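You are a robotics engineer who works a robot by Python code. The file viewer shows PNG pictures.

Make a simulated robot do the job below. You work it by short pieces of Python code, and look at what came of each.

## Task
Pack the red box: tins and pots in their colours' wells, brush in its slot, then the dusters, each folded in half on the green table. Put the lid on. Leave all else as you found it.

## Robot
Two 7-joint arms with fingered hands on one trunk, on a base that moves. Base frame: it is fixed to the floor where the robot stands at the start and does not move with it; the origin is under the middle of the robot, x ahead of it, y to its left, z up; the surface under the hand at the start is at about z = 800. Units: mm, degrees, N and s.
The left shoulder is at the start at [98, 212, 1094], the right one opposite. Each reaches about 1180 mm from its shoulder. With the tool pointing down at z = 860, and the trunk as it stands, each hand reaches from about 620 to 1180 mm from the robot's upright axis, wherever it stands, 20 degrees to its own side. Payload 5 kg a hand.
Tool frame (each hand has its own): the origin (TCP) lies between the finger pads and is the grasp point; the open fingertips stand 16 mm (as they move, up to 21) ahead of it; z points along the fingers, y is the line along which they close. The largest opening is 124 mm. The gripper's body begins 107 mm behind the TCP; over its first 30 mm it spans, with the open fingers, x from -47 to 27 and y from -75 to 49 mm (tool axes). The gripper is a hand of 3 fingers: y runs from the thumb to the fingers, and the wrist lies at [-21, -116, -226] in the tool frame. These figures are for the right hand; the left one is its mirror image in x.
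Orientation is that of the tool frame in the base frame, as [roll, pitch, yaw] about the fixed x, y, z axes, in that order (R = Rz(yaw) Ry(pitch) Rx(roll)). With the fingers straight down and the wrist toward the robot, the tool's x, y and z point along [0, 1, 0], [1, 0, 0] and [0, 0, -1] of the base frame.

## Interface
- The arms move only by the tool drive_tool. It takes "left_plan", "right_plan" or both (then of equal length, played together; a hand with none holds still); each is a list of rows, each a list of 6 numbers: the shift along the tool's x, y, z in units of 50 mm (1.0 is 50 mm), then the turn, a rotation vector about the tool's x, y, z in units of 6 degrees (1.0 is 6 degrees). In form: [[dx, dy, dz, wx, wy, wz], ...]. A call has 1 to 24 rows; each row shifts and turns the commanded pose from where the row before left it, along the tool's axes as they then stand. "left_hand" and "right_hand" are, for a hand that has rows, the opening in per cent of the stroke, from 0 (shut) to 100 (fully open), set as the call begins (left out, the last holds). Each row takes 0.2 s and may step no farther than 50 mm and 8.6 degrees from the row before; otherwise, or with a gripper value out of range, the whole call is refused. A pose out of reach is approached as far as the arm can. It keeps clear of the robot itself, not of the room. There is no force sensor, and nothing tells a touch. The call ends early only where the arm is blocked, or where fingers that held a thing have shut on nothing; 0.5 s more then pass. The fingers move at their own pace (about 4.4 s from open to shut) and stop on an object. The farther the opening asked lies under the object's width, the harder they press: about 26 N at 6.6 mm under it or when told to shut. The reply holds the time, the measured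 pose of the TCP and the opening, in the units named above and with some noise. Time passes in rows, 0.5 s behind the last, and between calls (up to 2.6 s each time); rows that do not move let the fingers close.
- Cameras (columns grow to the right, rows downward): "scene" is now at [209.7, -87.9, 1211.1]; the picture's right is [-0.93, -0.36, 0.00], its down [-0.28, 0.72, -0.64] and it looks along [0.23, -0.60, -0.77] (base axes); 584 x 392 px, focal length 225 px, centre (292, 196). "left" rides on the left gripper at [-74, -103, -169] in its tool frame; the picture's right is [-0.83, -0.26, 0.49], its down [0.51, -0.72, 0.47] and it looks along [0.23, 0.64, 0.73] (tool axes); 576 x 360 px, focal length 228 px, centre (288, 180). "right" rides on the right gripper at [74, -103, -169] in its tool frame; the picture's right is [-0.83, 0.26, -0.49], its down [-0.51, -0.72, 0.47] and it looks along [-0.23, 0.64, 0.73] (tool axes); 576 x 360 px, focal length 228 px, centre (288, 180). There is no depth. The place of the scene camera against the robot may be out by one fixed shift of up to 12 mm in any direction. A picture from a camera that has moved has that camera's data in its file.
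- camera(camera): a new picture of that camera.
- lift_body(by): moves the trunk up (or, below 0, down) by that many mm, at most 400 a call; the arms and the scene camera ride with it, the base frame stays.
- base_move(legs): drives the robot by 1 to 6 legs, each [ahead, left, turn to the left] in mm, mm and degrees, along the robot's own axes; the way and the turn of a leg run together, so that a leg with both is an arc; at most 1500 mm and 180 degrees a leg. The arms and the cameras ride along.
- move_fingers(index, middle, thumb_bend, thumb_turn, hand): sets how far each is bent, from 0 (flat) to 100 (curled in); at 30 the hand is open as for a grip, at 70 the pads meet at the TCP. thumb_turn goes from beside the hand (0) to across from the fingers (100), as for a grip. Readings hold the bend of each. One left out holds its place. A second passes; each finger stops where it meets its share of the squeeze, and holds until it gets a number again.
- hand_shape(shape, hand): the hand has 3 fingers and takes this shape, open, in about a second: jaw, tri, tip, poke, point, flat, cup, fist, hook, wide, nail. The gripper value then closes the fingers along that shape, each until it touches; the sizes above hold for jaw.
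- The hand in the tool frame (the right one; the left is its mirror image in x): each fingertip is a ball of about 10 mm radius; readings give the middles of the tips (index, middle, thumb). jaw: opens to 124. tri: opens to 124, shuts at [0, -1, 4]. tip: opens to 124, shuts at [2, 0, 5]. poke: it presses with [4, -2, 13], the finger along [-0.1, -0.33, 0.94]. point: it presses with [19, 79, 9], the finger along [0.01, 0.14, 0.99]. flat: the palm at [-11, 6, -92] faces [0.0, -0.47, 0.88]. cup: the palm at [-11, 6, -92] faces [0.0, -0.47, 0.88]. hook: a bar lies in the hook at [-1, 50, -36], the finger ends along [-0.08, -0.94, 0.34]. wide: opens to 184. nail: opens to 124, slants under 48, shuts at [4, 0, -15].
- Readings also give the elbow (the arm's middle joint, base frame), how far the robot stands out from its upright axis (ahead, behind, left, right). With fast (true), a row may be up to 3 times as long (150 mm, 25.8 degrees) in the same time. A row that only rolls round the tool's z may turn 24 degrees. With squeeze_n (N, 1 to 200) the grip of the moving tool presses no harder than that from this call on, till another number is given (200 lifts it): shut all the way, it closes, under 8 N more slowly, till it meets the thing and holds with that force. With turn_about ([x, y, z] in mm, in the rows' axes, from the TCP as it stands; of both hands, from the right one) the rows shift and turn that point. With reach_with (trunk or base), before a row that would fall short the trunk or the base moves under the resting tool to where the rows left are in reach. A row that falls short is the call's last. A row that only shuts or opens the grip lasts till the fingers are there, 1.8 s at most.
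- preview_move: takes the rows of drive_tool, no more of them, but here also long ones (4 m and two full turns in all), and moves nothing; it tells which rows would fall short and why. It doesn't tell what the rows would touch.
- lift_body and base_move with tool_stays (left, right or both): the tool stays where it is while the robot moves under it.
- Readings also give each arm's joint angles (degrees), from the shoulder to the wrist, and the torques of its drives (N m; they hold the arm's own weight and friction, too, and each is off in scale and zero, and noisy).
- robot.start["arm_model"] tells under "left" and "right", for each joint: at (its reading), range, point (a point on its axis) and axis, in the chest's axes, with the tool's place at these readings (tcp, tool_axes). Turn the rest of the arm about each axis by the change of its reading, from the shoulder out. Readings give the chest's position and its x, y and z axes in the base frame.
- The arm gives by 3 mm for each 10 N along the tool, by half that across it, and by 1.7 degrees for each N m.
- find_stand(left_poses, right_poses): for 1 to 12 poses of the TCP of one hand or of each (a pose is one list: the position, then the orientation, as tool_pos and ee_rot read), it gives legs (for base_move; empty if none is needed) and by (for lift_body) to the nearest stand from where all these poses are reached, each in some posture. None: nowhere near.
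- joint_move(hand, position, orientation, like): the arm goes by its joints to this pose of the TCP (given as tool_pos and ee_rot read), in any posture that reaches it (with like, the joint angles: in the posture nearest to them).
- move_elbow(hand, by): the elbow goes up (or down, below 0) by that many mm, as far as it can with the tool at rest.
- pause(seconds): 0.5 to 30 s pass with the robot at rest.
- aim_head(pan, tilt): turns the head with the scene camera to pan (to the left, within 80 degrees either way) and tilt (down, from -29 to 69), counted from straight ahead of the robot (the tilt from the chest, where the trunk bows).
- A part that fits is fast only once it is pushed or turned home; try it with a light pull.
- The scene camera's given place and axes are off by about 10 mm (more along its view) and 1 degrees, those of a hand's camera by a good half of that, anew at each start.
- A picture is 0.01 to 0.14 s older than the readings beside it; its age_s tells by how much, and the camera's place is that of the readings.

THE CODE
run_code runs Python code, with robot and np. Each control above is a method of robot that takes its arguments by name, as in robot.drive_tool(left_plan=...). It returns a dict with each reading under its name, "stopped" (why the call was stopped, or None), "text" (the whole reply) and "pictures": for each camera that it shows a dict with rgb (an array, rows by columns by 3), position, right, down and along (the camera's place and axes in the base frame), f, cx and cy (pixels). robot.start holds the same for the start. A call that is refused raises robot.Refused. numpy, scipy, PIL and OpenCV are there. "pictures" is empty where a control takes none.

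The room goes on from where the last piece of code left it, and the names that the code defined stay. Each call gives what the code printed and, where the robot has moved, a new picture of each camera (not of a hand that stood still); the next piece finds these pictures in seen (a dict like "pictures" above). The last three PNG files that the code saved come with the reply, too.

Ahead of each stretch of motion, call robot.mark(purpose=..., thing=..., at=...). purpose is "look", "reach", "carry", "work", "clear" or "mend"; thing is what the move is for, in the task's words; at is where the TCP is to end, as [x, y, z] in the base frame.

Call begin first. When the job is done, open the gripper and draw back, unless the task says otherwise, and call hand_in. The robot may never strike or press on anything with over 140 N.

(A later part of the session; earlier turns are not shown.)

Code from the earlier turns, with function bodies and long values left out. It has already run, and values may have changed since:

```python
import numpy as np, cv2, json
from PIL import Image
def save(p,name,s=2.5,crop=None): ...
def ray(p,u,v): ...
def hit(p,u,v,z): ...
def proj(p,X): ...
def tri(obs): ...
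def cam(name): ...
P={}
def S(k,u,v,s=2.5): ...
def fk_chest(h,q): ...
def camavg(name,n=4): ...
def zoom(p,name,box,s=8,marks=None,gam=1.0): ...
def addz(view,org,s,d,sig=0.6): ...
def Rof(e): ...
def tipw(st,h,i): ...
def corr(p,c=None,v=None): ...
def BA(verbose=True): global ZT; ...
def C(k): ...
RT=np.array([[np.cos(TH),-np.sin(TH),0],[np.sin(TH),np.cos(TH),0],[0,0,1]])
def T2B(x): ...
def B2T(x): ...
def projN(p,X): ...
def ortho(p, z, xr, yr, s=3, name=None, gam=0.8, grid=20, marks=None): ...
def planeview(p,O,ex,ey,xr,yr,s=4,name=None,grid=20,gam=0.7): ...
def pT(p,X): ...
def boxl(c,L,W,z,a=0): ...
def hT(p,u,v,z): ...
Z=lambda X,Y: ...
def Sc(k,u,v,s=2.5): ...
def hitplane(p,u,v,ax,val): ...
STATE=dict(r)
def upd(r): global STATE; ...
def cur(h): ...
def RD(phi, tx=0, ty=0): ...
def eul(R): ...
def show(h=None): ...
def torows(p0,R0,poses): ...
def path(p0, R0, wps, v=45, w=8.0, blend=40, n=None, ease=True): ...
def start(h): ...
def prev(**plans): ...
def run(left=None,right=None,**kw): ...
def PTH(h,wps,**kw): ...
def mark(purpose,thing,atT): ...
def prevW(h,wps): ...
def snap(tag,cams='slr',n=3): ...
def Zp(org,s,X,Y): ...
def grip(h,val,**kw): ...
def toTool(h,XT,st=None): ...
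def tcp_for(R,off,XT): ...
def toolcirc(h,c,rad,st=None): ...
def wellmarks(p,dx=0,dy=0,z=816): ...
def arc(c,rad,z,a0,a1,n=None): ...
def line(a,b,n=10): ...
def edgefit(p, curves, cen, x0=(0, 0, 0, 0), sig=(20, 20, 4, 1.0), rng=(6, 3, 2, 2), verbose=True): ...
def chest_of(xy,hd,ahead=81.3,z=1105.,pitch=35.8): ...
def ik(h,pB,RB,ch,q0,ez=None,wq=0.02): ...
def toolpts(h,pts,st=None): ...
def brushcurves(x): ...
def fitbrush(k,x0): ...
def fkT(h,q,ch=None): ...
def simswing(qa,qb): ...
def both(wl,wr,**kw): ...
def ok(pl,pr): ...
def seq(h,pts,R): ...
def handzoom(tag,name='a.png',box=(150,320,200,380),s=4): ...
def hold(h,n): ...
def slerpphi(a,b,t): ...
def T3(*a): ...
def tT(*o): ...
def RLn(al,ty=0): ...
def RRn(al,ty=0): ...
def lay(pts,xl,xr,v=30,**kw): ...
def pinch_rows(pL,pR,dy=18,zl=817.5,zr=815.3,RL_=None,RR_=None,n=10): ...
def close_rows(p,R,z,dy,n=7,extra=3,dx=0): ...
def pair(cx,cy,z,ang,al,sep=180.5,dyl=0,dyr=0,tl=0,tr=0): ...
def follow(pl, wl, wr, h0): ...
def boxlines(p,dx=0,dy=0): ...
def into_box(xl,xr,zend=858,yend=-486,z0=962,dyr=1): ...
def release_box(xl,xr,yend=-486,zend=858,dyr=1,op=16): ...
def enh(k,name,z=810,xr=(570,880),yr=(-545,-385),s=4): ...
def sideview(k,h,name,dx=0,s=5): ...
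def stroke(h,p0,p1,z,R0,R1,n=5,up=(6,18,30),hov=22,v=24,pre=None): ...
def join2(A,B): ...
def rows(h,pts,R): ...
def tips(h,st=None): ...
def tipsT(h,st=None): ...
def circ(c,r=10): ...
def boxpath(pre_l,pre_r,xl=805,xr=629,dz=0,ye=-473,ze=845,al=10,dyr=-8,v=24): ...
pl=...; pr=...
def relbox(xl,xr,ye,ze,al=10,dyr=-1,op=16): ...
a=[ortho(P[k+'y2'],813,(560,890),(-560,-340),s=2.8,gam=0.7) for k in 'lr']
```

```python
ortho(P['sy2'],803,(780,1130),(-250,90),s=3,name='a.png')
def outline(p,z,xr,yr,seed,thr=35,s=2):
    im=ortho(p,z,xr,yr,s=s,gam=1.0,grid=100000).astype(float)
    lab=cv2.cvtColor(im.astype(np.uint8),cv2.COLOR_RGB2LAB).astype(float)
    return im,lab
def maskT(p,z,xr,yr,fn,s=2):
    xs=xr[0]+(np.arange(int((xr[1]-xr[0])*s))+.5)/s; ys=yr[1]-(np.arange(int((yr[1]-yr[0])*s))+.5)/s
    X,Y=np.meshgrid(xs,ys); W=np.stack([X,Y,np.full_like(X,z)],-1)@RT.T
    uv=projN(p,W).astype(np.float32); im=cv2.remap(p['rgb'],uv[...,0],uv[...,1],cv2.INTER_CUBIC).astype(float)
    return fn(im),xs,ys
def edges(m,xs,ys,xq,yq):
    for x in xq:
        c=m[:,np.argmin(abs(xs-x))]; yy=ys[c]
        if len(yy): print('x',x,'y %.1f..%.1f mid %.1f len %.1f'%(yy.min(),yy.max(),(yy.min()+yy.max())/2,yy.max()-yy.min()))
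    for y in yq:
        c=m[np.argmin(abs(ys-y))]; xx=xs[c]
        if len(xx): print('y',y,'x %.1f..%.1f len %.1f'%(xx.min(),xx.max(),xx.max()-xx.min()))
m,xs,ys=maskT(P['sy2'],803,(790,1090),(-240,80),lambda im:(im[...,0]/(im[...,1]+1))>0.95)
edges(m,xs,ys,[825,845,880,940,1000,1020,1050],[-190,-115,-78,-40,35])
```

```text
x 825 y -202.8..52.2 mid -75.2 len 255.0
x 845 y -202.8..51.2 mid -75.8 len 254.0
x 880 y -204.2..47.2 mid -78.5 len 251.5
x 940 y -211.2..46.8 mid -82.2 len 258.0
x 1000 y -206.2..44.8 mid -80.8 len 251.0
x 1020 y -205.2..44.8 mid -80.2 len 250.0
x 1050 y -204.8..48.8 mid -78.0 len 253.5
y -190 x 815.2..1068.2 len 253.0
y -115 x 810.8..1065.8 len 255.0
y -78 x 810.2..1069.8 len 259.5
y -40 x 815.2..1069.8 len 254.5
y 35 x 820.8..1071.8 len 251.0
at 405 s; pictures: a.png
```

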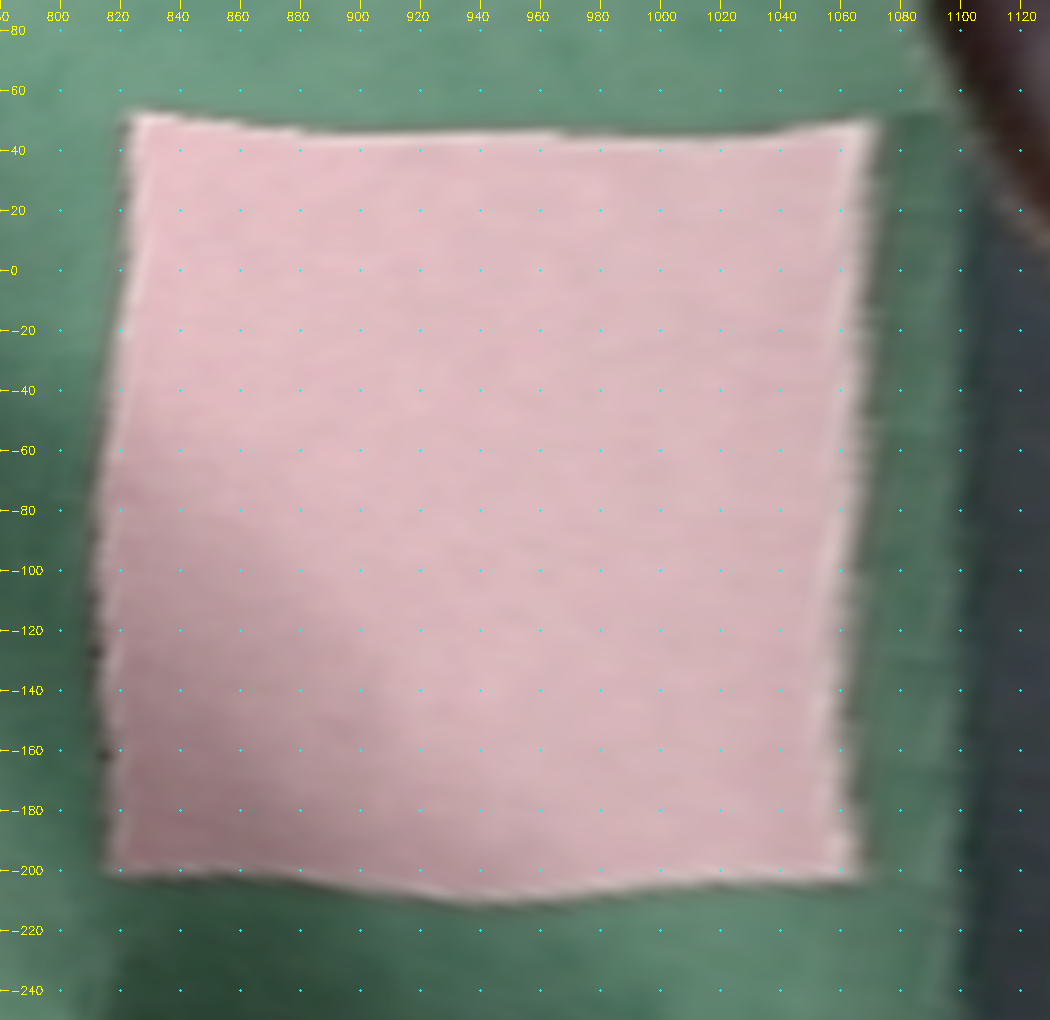

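```python
RLp=RD(-92,tx=-1.7,ty=10); RRp=RD(88,tx=-0.7)
pL=np.array([1018,-87.]); pR=np.array([838,-89.])
wl=[([850,-360,932],RD(-90,tx=6,ty=4)),([990,-140,880],RD(-92,tx=-1,ty=10)),([*pL,838],RLp)]
wr=[([672,-362,932],RRn(6)),([810,-142,880],RD(88,tx=-1)),([*pR,837],RRp)]
pl,pr=both(wl,wr,v=40,blend=40)
print(len(pl),ok(pl,pr))
print(B2T(T2B([*pL,818])+RLp@np.array([21,-116,-226])))
```

```text
13 True
[1003.7   36.2 1040.7]
at 405 s; pictures: scene
```

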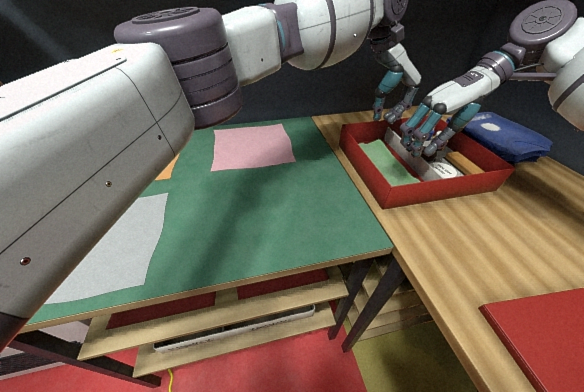

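```python
mark('reach','pink duster',[*pL,818])
r=run(left=pl,right=pr,left_hand=42,right_hand=42,squeeze_n=20); show()
snap('y3')
tl,tr_=tipsT('left'),tipsT('right'); print(tl,tr_)
mk=[circ(c) for c in list(tl)+list(tr_)]
a=[ortho(P[k+'y3'],zz,(780,1120),(-250,90),s=2.6,marks=mk) for k,zz in (('l',807),('r',807))]
Image.fromarray(np.hstack(a)).save('a.png')
zoom(P['sy3'],'c.png',(120,0,420,220),s=4,gam=0.7)
```

```text
left T [1017.4  -86.1  837.4] phi -92.0 z [0.173, -0.035, -0.984] w 51.0 q [117.7, 29.2, -74.9, 49.8, 107.0, -66.3, -66.0] elbowT [ 621.4  258.9 1039. ]
right T [838.3 -89.2 837.3] phi 88.1 z [0.0, 0.012, -1.0] w 51.3 q [116.0, 12.8, -75.5, 64.2, 106.9, -74.7, -56.7] elbowT [ 471.  -424.6 1019. ]
t 408.2 stopped None chest [73.9, -35.9, 1103.0]
[[1008.1 -120.8  831.7]
 [1032.2 -121.7  836.2]
 [1019.3  -48.8  833.6]] [[ 830.4  -53.1  832.9]
 [ 855.1  -54.1  833.7]
 [ 837.  -126.   833.5]]
at 408 s; pictures: scene, right, left, a.png, c.png
```

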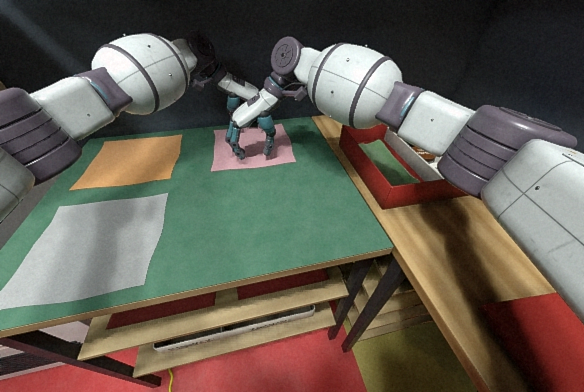

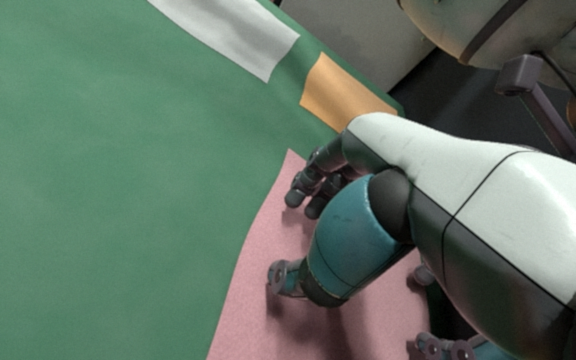

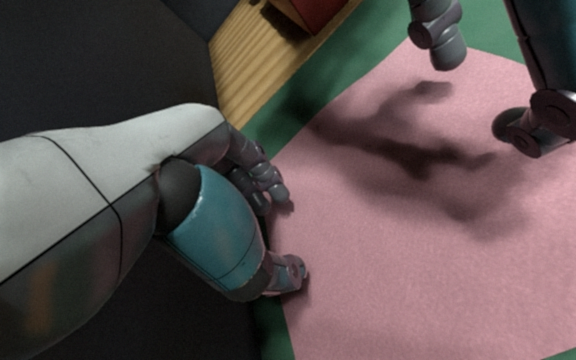

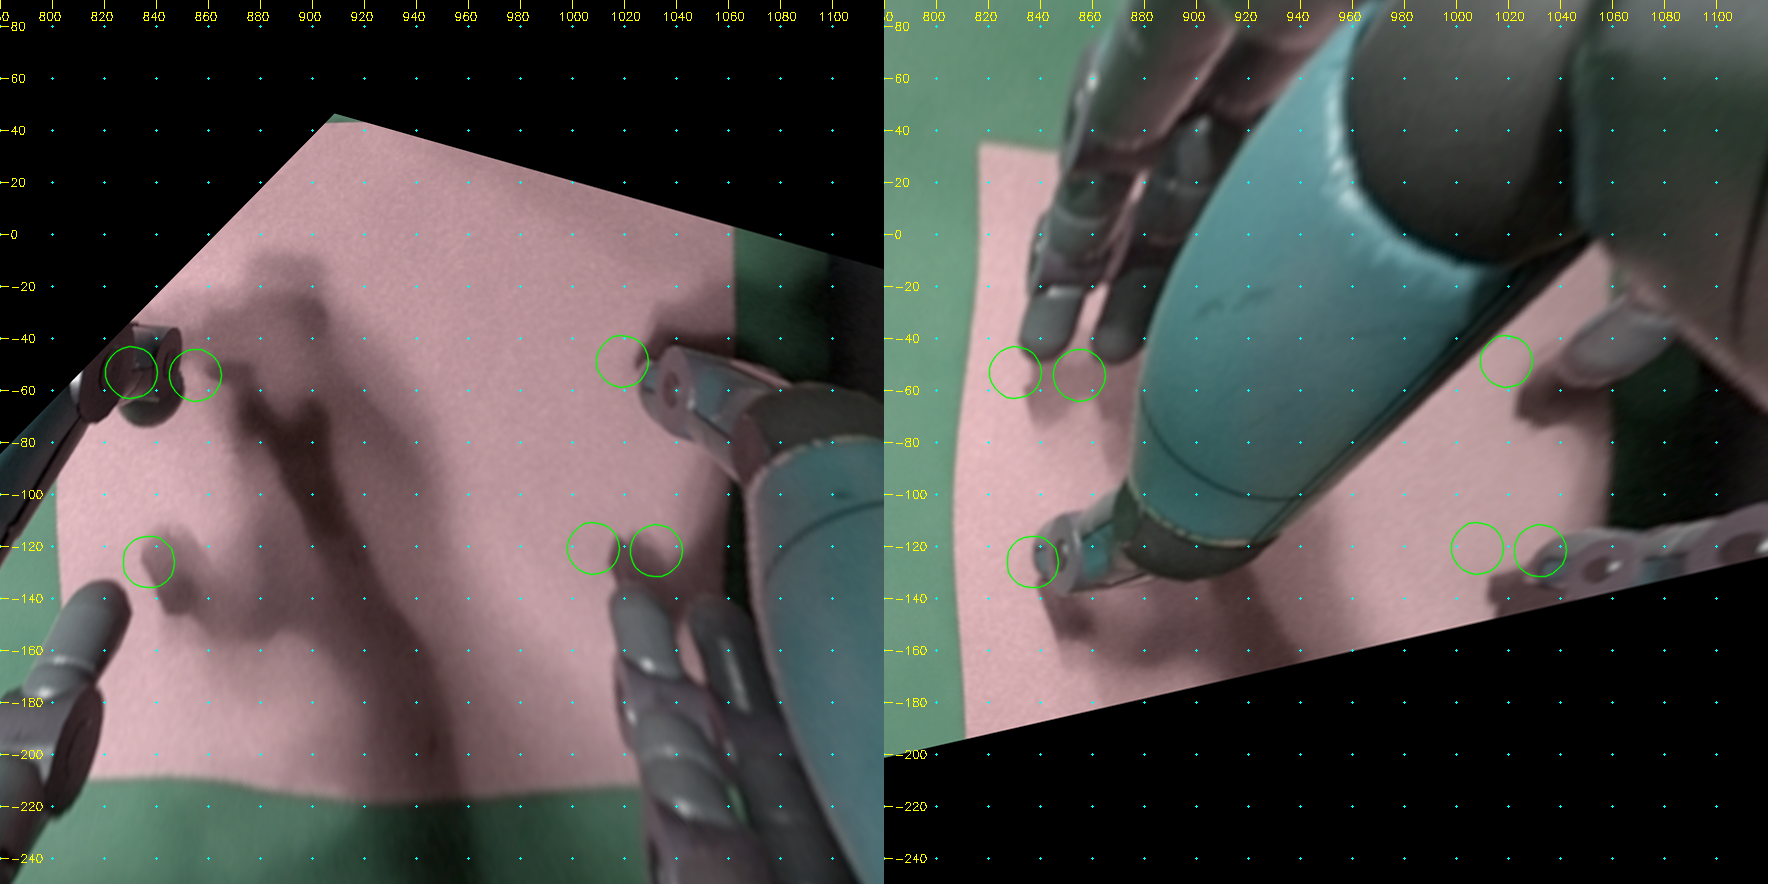

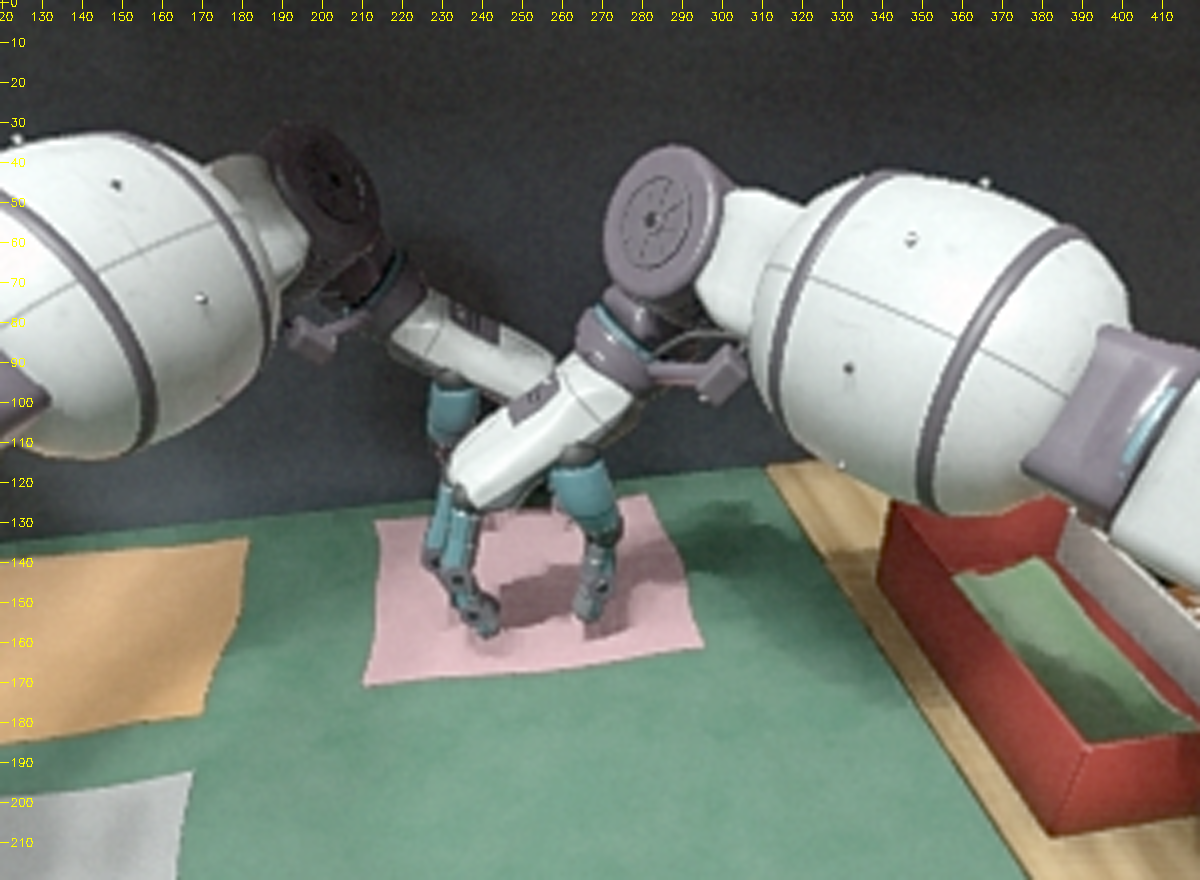

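```python
print(STATE['left_fingertips'],STATE['right_fingertips'])
RLp=RD(-92,tx=-2.1,ty=10)
pL=np.array([1018,-90.5]); pR=np.array([838,-91.])
pl,pr=both([([*pL,817.8],RLp)],[([*pR,815.3],RRp)],v=10,blend=5)
r=run(left=pl,right=pr); show(); print(tipsT('left'),tipsT('right'))
```

```text
[[-9.1, 34.8, 5.2], [15.4, 35.0, 5.0], [0.1, -37.4, 2.8]] [[9.1, 35.8, 4.8], [-15.6, 35.6, 4.0], [0.0, -36.8, 3.4]]
left T [1017.1  -89.4  821.7] phi -92.1 z [0.172, -0.038, -0.984] w 52.2 q [116.5, 28.6, -74.4, 48.9, 106.6, -65.6, -66.9] elbowT [ 620.1  253.7 1029. ]
right T [837.3 -90.9 819.5] phi 88.1 z [0.002, 0.009, -1.0] w 51.9 q [115.4, 12.9, -76.8, 63.9, 107.0, -73.5, -57.6] elbowT [ 470.  -425.  1012.9]
t 409.5 stopped None chest [71.9, -35.1, 1103.2]
[[1007.8 -124.1  816.1]
 [1031.8 -125.   820.6]
 [1020.3  -52.9  817.7]] [[ 830.   -55.6  814. ]
 [ 854.1  -55.9  815.8]
 [ 836.  -127.7  815.8]]
at 409 s; pictures: scene, right, left
```

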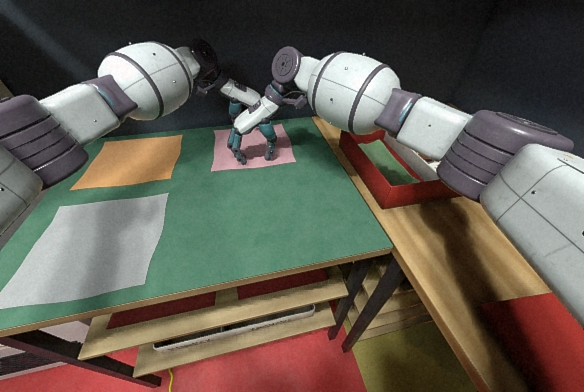

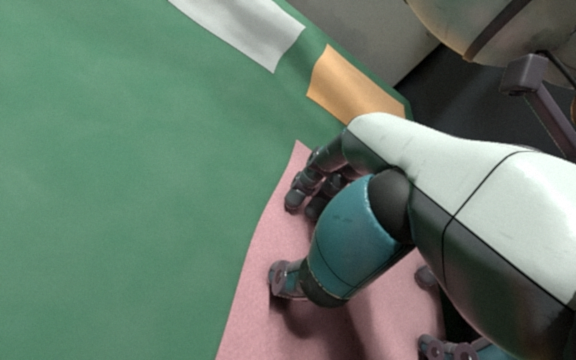

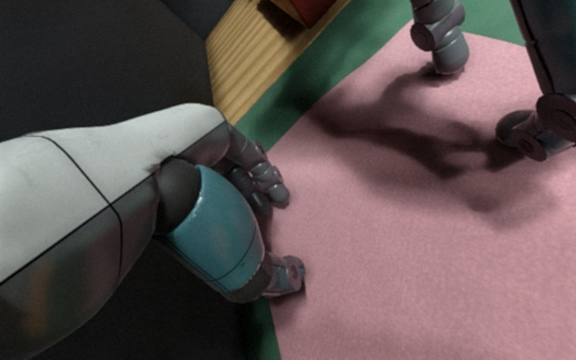

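```python
def midpinch(pL,pR,RL_,RR_,zl,zr,ang=0,d=20):
    u=np.array([-np.sin(np.radians(ang)),np.cos(np.radians(ang))])*d
    L=close_rows(pL,RL_,zl,u[1],n=9,extra=3,dx=u[0]); R_=close_rows(pR,RR_,zr,u[1],n=9,extra=3,dx=u[0])
    eL=pL+u; eR=pR+u
    L+=rows('left',[[*eL,z] for z in (zl+3.5,828,838,850)],RL_); R_+=rows('right',[[*eR,z] for z in (zr+3.7,827,838,850)],RR_)
    return run(left=L,right=R_,left_hand=0,right_hand=0,squeeze_n=20)
mark('work','pink duster',[1018.7,-70.5,850])
r=midpinch(pL,pR,RLp,RRp,818.2,816.0,ang=-2); show()
print(STATE['left_fingertips'],STATE['right_fingertips'])
snap('y4'); handzoom('y4')
```

```text
STOPPED stopped in row 16 (right hand): the held thing left the tool; the commanded pose is now the measured one
left T [1018.4  -69.4  848.8] phi -92.0 z [0.171, -0.043, -0.984] w 0.0 q [118.1, 30.7, -74.4, 50.3, 107.7, -67.3, -66.5] elbowT [ 619.1  270.9 1042.9]
right T [838.6 -71.7 850.4] phi 88.1 z [0.0, 0.012, -1.0] w 1.2 q [116.8, 11.4, -75.3, 63.9, 106.7, -74.9, -55.2] elbowT [ 476.3 -414.5 1025.1]
t 413.2 stopped stopped in row 16 (right hand): the held thing left the tool; the commanded pose is now the measured one chest [74.0, -35.7, 1103.1]
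[[-7.0, 5.8, 5.9], [14.7, 3.3, 3.8], [1.3, -8.9, 3.9]] [[8.3, -2.9, 3.2], [-15.1, -2.2, 1.9], [-2.3, -13.1, 0.4]]
at 413 s; pictures: scene, right, left, a.png
```

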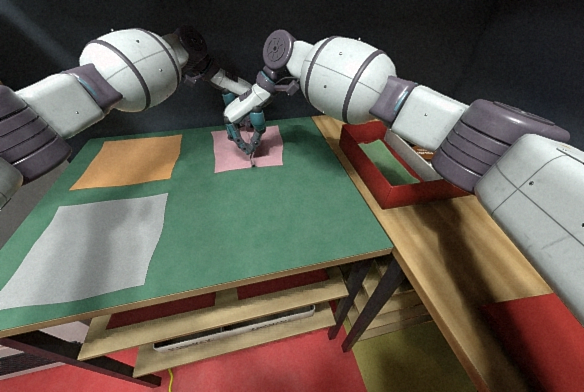

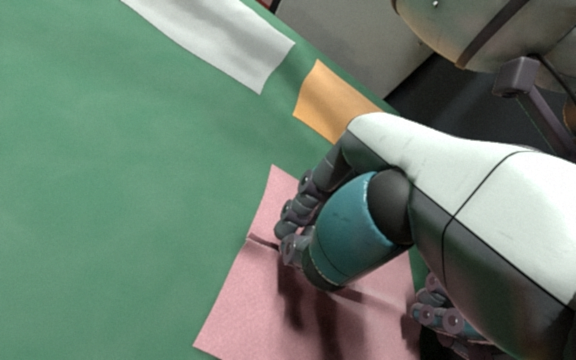

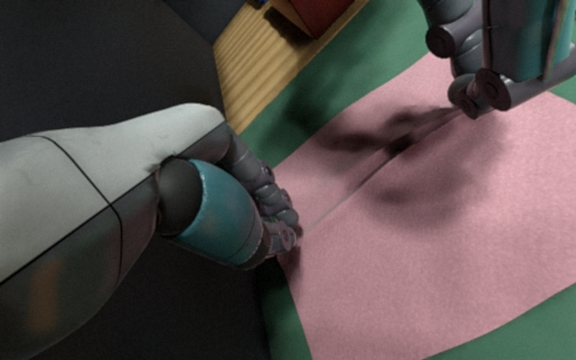

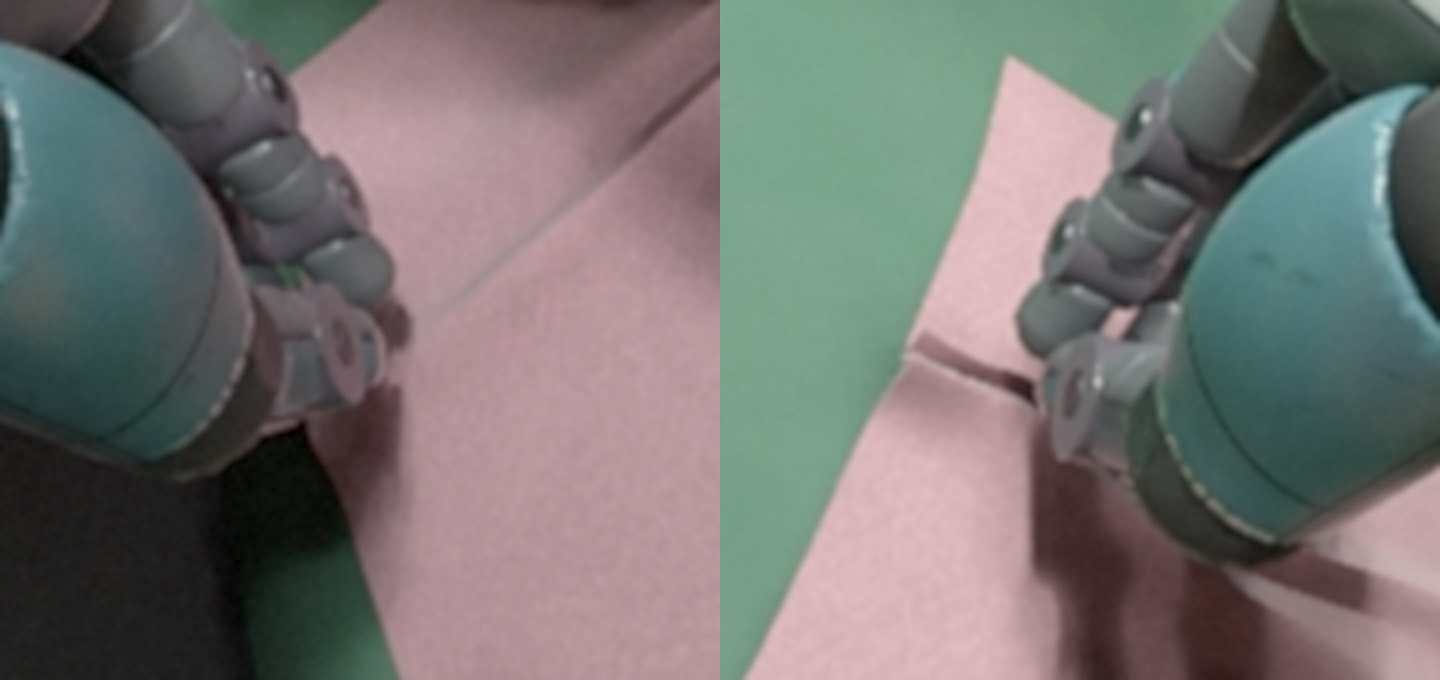

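```python
tl,tr_=tipsT('left'),tipsT('right')
a=[ortho(P[k+'y4'],zz,(780,1120),(-250,90),s=2.6) for k,zz in (('l',807),('r',807))]
Image.fromarray(np.hstack(a)).save('a.png')
zoom(P['sy4'],'c.png',(200,110,300,185),s=14,gam=0.8)
zoom(P['ry4'],'d.png',(180,150,480,360),s=5,gam=0.7)
print(STATE['left_bend'],STATE['right_bend'])
```

```text
[69.0, 71.0, 70.0, 100.0] [72.0, 73.0, 64.0, 100.0]
at 413 s; pictures: a.png, c.png, d.png
```

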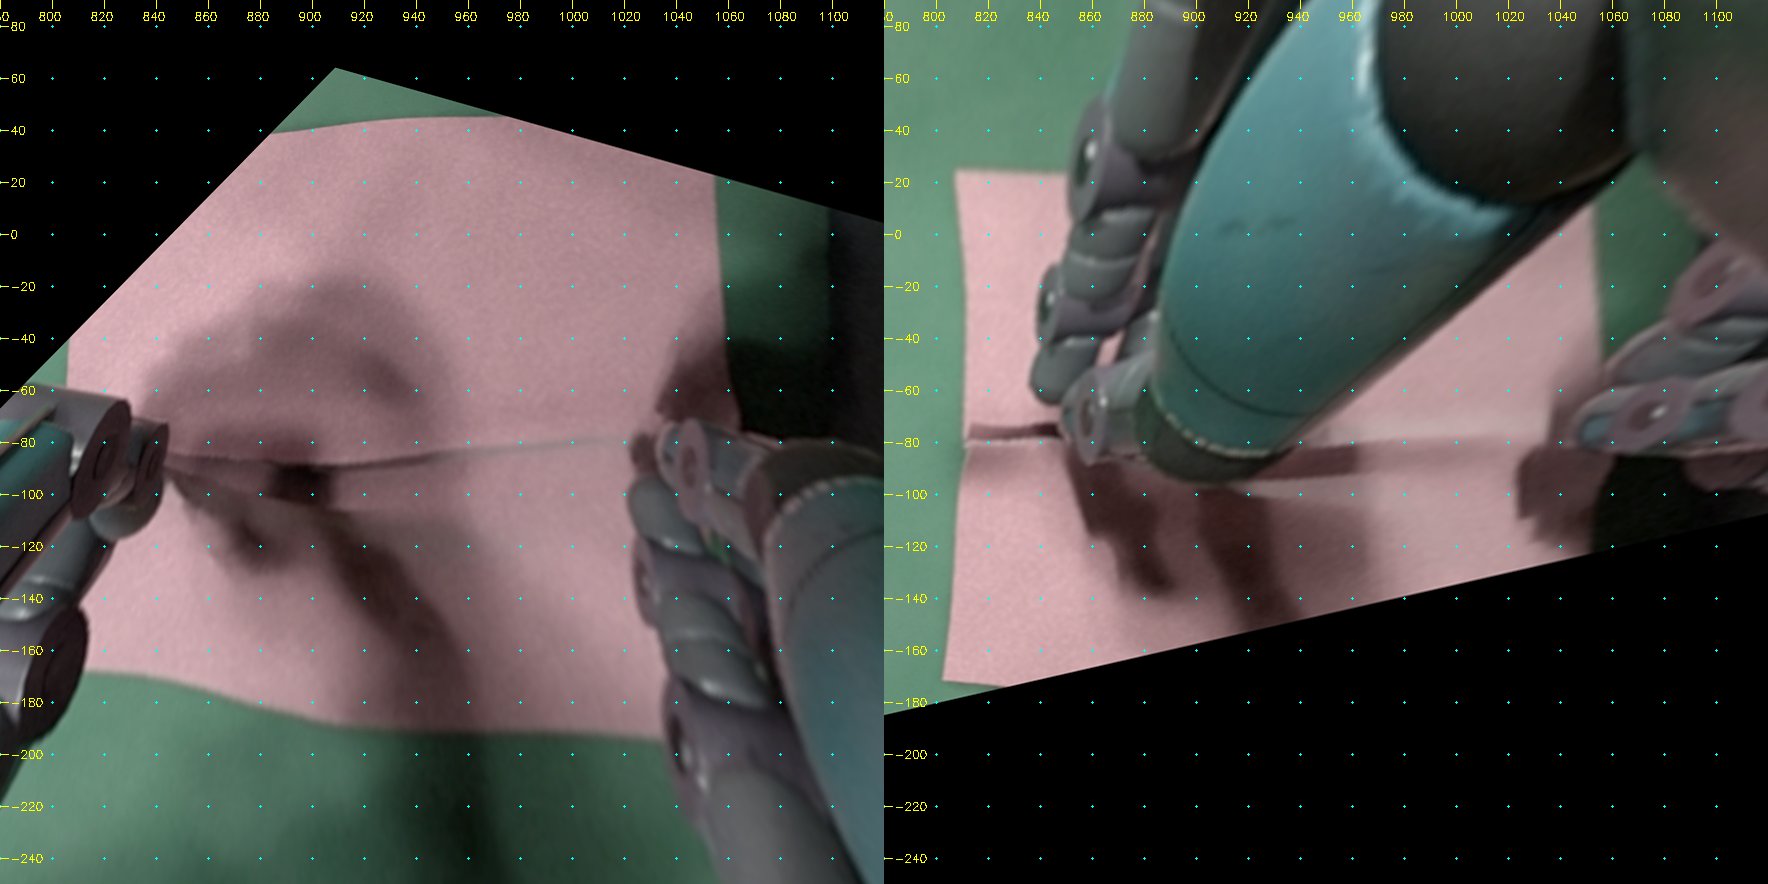

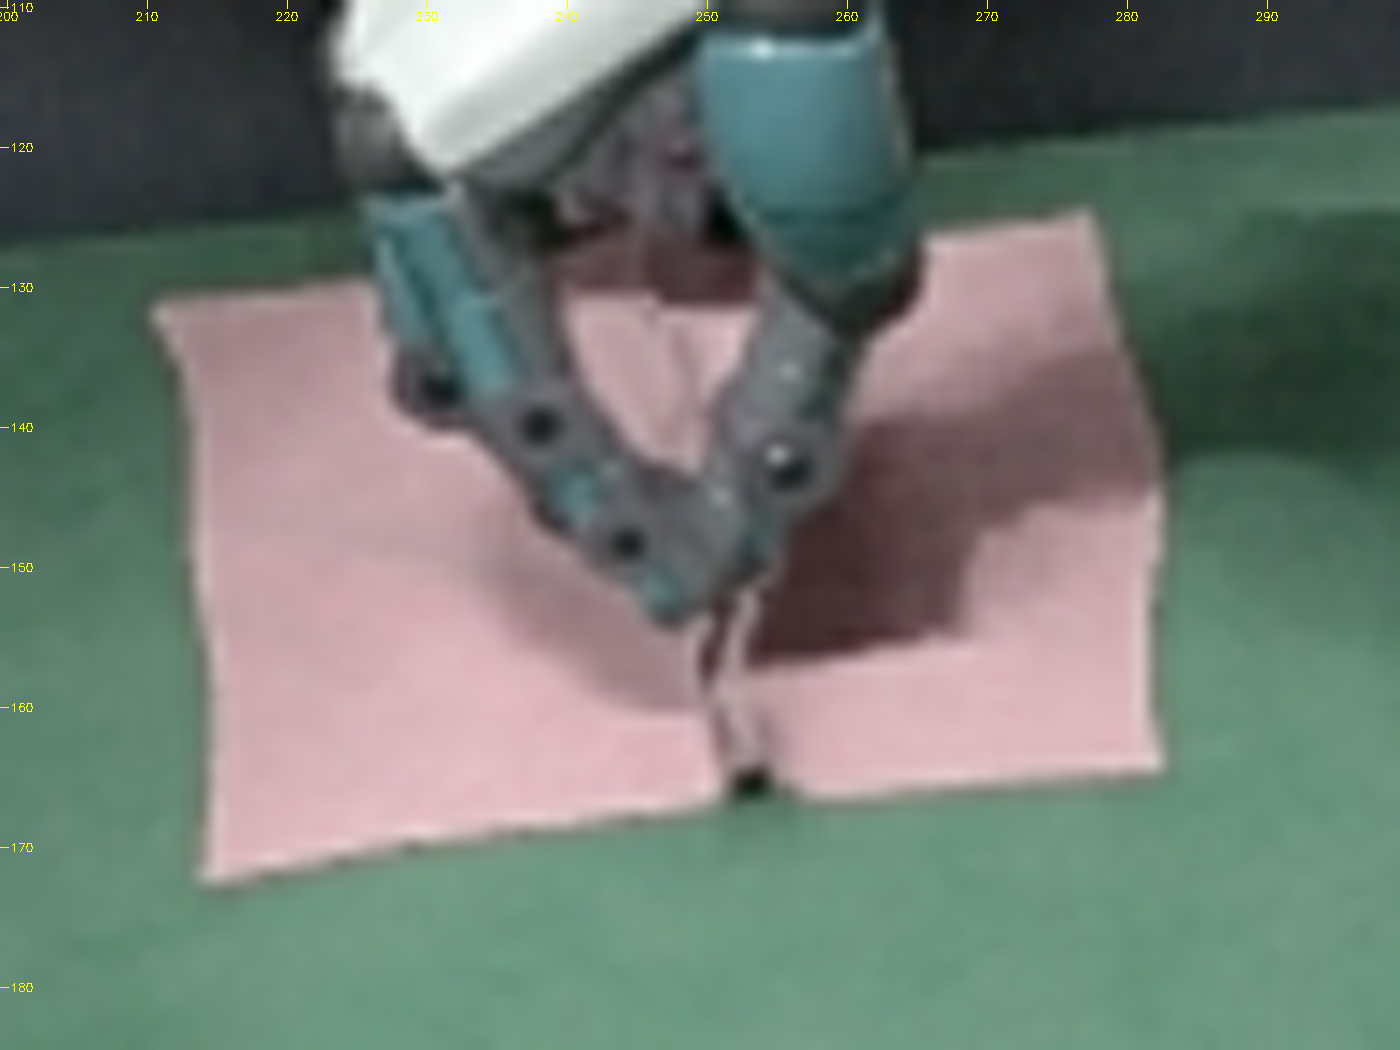

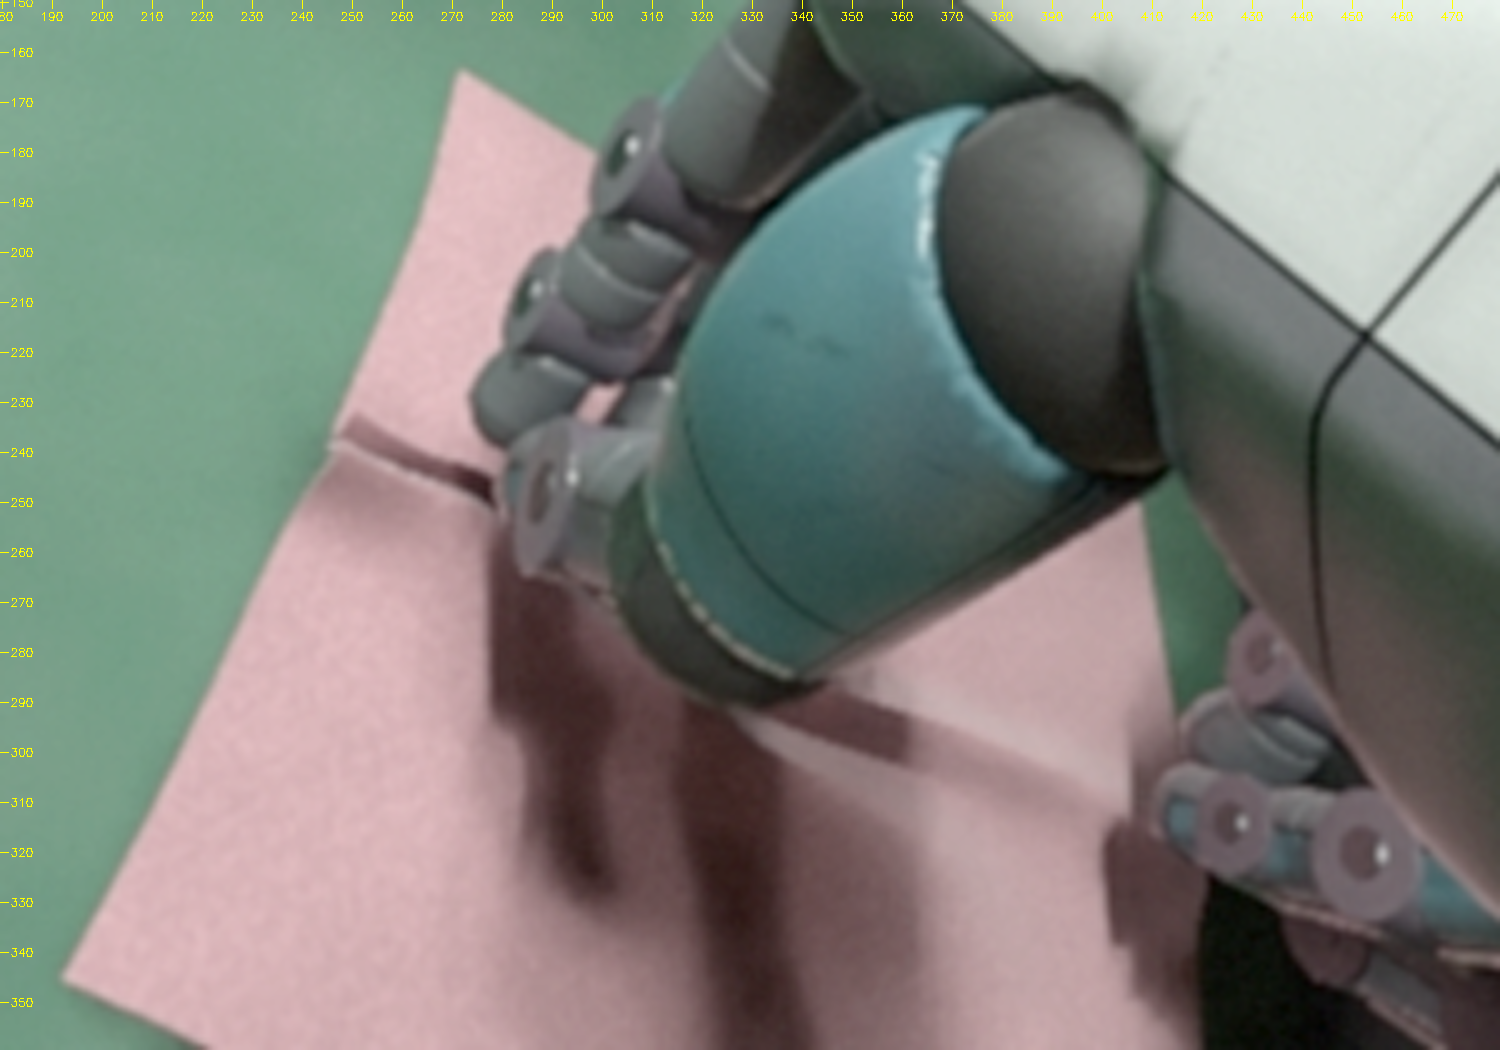

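```python
RLp=RD(-90,tx=-1.1,ty=4); RRp=RD(90,tx=-0.9)
mark('mend','pink duster',[838,-84,826])
pl,pr=both([([1010,-76,840],RLp)],[([838,-79,832],RRp),([838,-79,816.3],RRp)],v=9,blend=4)
r=run(left=pl,right=pr,left_hand=44,right_hand=19); show()
R_=close_rows([838,-79],RRp,816.3,-5,n=8,extra=2)+rows('right',[[838,-84,z] for z in (821,828)],RRp)
r=run(right=R_,right_hand=58); show()
snap('y5')
a=[ortho(P[k+'y5'],zz,(780,1120),(-250,90),s=2.6,marks=[circ(c) for c in list(tipsT('left'))+list(tipsT('right'))]) for k,zz in (('l',807),('r',807))]
Image.fromarray(np.hstack(a)).save('a.png')
ortho(P['sy5'],803,(780,1130),(-250,90),s=3,name='c.png');
```

```text
left T [1009.3  -76.1  840.8] phi -89.8 z [0.072, -0.019, -0.997] w 54.2 q [118.4, 28.1, -74.7, 46.1, 108.4, -71.0, -63.3] elbowT [ 623.1  249.  1044. ]
right T [837.8 -79.6 819.6] phi 89.9 z [0.002, 0.012, -1.0] w 24.6 q [114.6, 11.4, -75.0, 62.8, 106.0, -75.1, -58.8] elbowT [ 473.8 -412.8 1007. ]
t 415.1 stopped None chest [73.1, -35.5, 1103.1]
left T [1009.7  -76.   840.5] phi -89.8 z [0.07, -0.019, -0.997] w 54.2 q [118.4, 28.0, -74.7, 46.0, 108.4, -71.0, -63.4] elbowT [ 623.1  249.  1044. ]
right T [838.  -84.2 827.6] phi 89.8 z [0.0, 0.014, -1.0] w 73.7 q [114.9, 11.7, -74.4, 63.0, 106.0, -75.8, -58.6] elbowT [ 472.3 -416.2 1010.1]
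t 419.2 stopped None chest [73.5, -35.6, 1103.0]
at 419 s; pictures: scene, right, left, a.png, c.png
```

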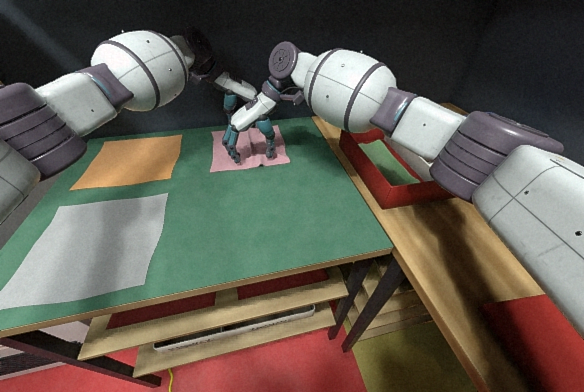

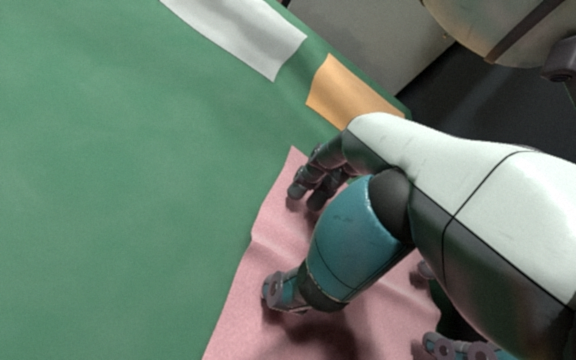

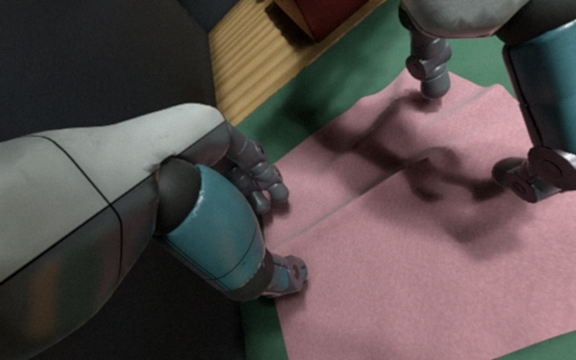

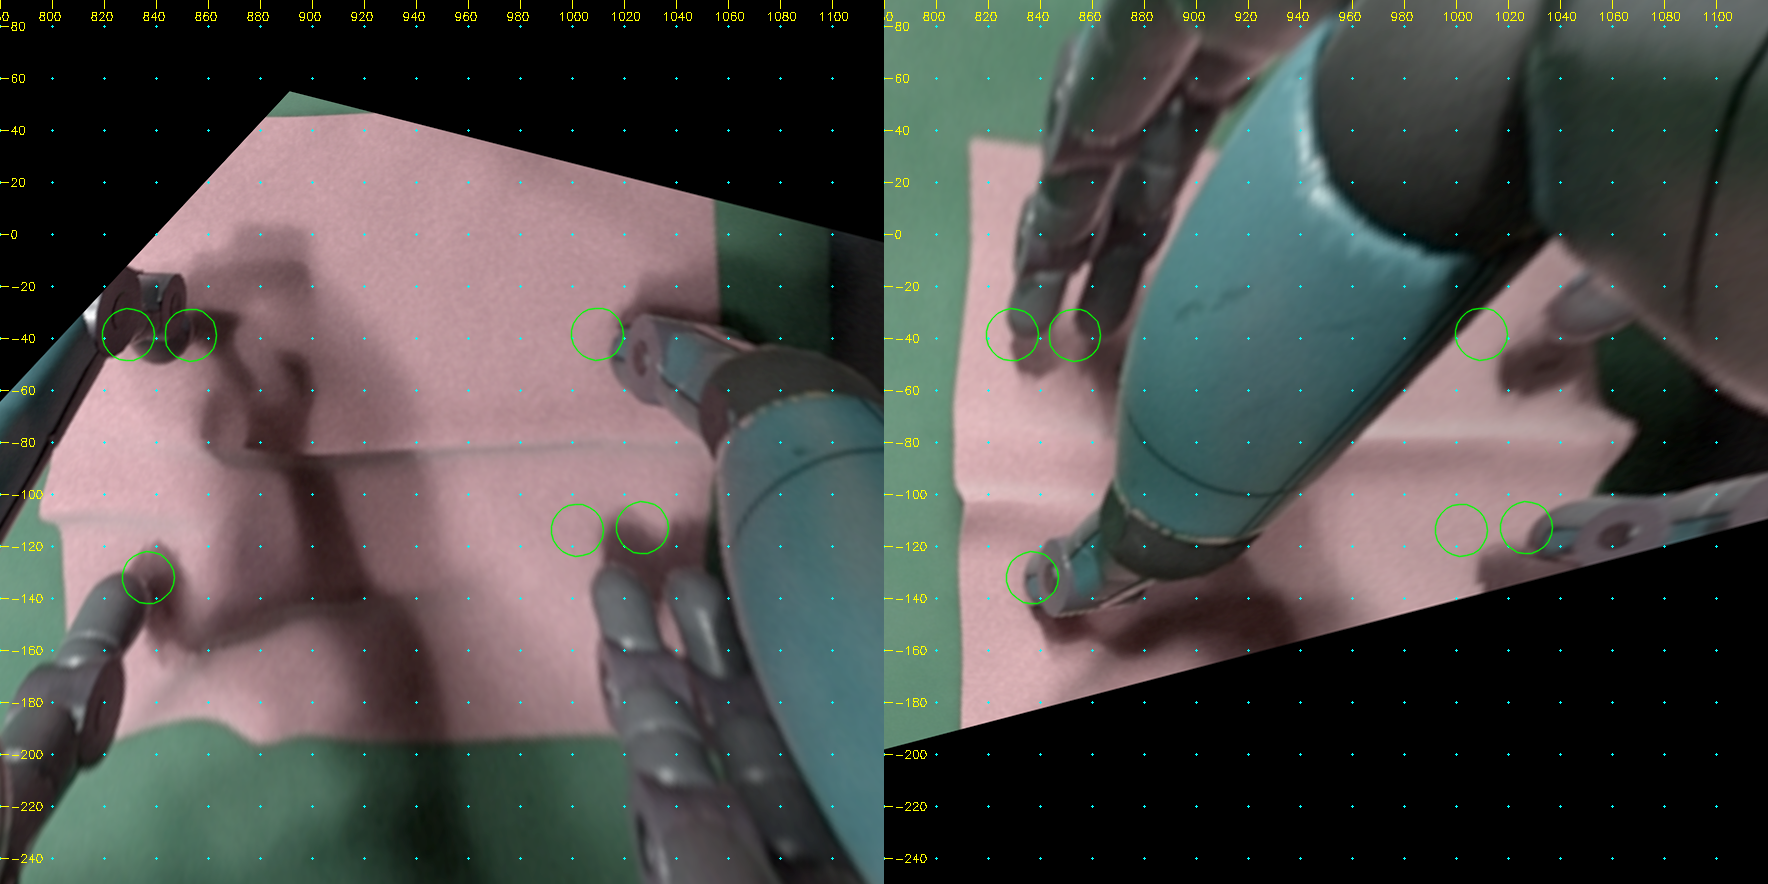

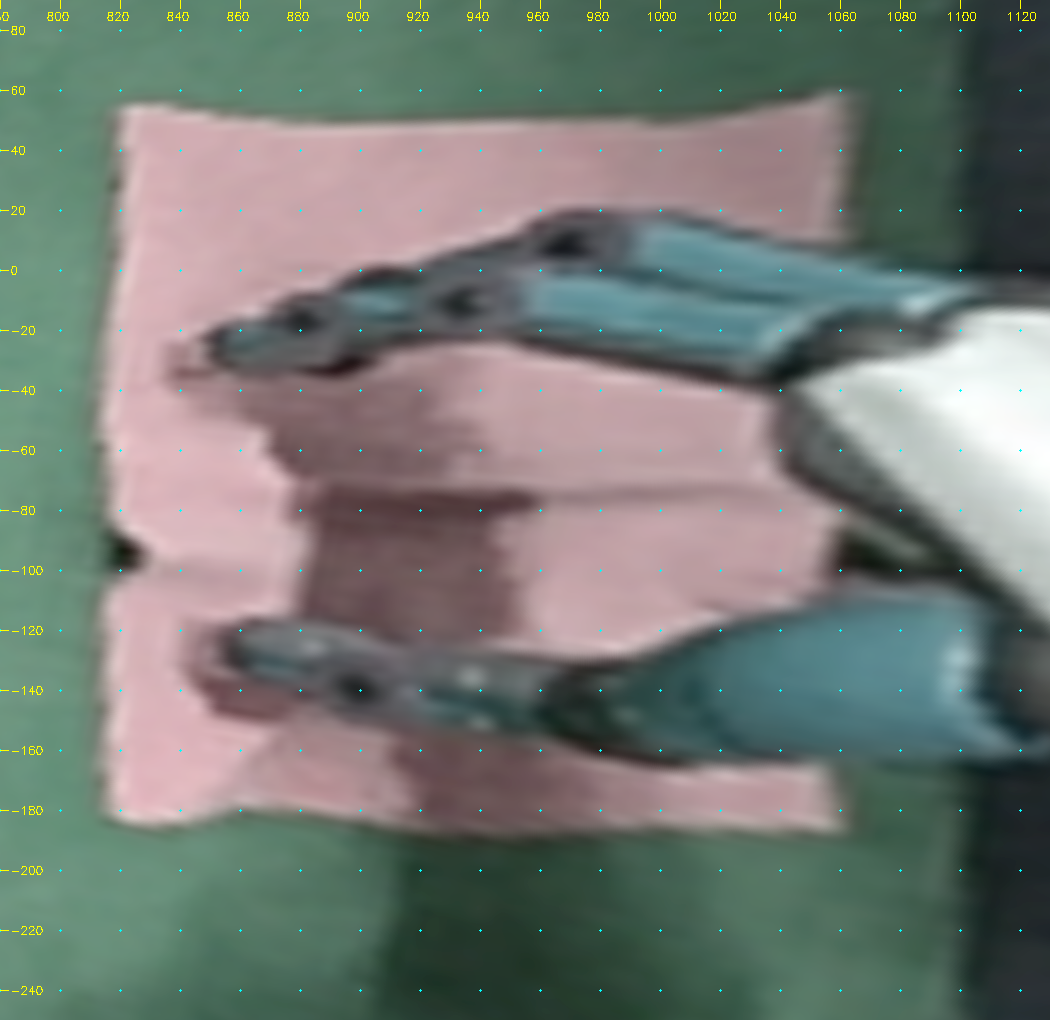

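```python
mark('reach','pink duster',[1010,-79,817.3])
pL=np.array([1010,-79.])
pl=PTH('left',[([*pL,817.3],RLp)],v=10)
pr=rows('right',[[840,-82,z] for z in (833,838,840)],RRp)
r=run(left=pl,right=pr,right_hand=42); show()
mark('work','pink duster',[1010,-73,846])
L=close_rows(pL,RLp,817.3,6,n=9,extra=3)+rows('left',[[1010,-73,z] for z in (821,828,837,846)],RLp)
r=run(left=L,left_hand=0,squeeze_n=20); show(); print(STATE['left_fingertips'])
snap('y6'); handzoom('y6','d.png')
a=[ortho(P[k+'y6'],zz,(780,1120),(-250,90),s=2.6,marks=[circ(c) for c in list(tipsT('left'))+list(tipsT('right'))]) for k,zz in (('l',807),('r',807))]
Image.fromarray(np.hstack(a)).save('a.png')
ortho(P['sy6'],803,(780,1130),(-250,90),s=3,name='c.png');
```

```text
left T [1010.3  -79.   820.6] phi -89.7 z [0.07, -0.019, -0.997] w 55.7 q [117.0, 27.4, -74.3, 45.2, 107.9, -70.2, -64.2] elbowT [ 622.1  245.  1033. ]
right T [839.5 -82.1 839.5] phi 89.9 z [0.002, 0.014, -1.0] w 52.8 q [116.1, 11.5, -75.0, 62.5, 107.1, -75.9, -58.5] elbowT [ 475.1 -414.8 1018.9]
t 421.2 stopped None chest [73.1, -35.5, 1102.9]
left T [1010.3  -72.3  846.1] phi -89.8 z [0.07, -0.019, -0.997] w 0.0 q [118.8, 28.3, -75.0, 46.2, 108.7, -71.3, -63.3] elbowT [ 622.5  252.2 1046.9]
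right T [840.8 -81.  839.6] phi 89.8 z [0.0, 0.014, -1.0] w 52.8 q [116.1, 11.3, -75.0, 62.3, 107.1, -76.0, -58.6] elbowT [ 475.8 -412.4 1020. ]
t 427.7 stopped None chest [73.5, -35.5, 1103.5]
[[-5.4, 3.7, 4.7], [15.6, 2.2, 4.8], [2.9, -12.6, 3.9]]
at 428 s; pictures: scene, right, left, d.png, a.png, c.png
```

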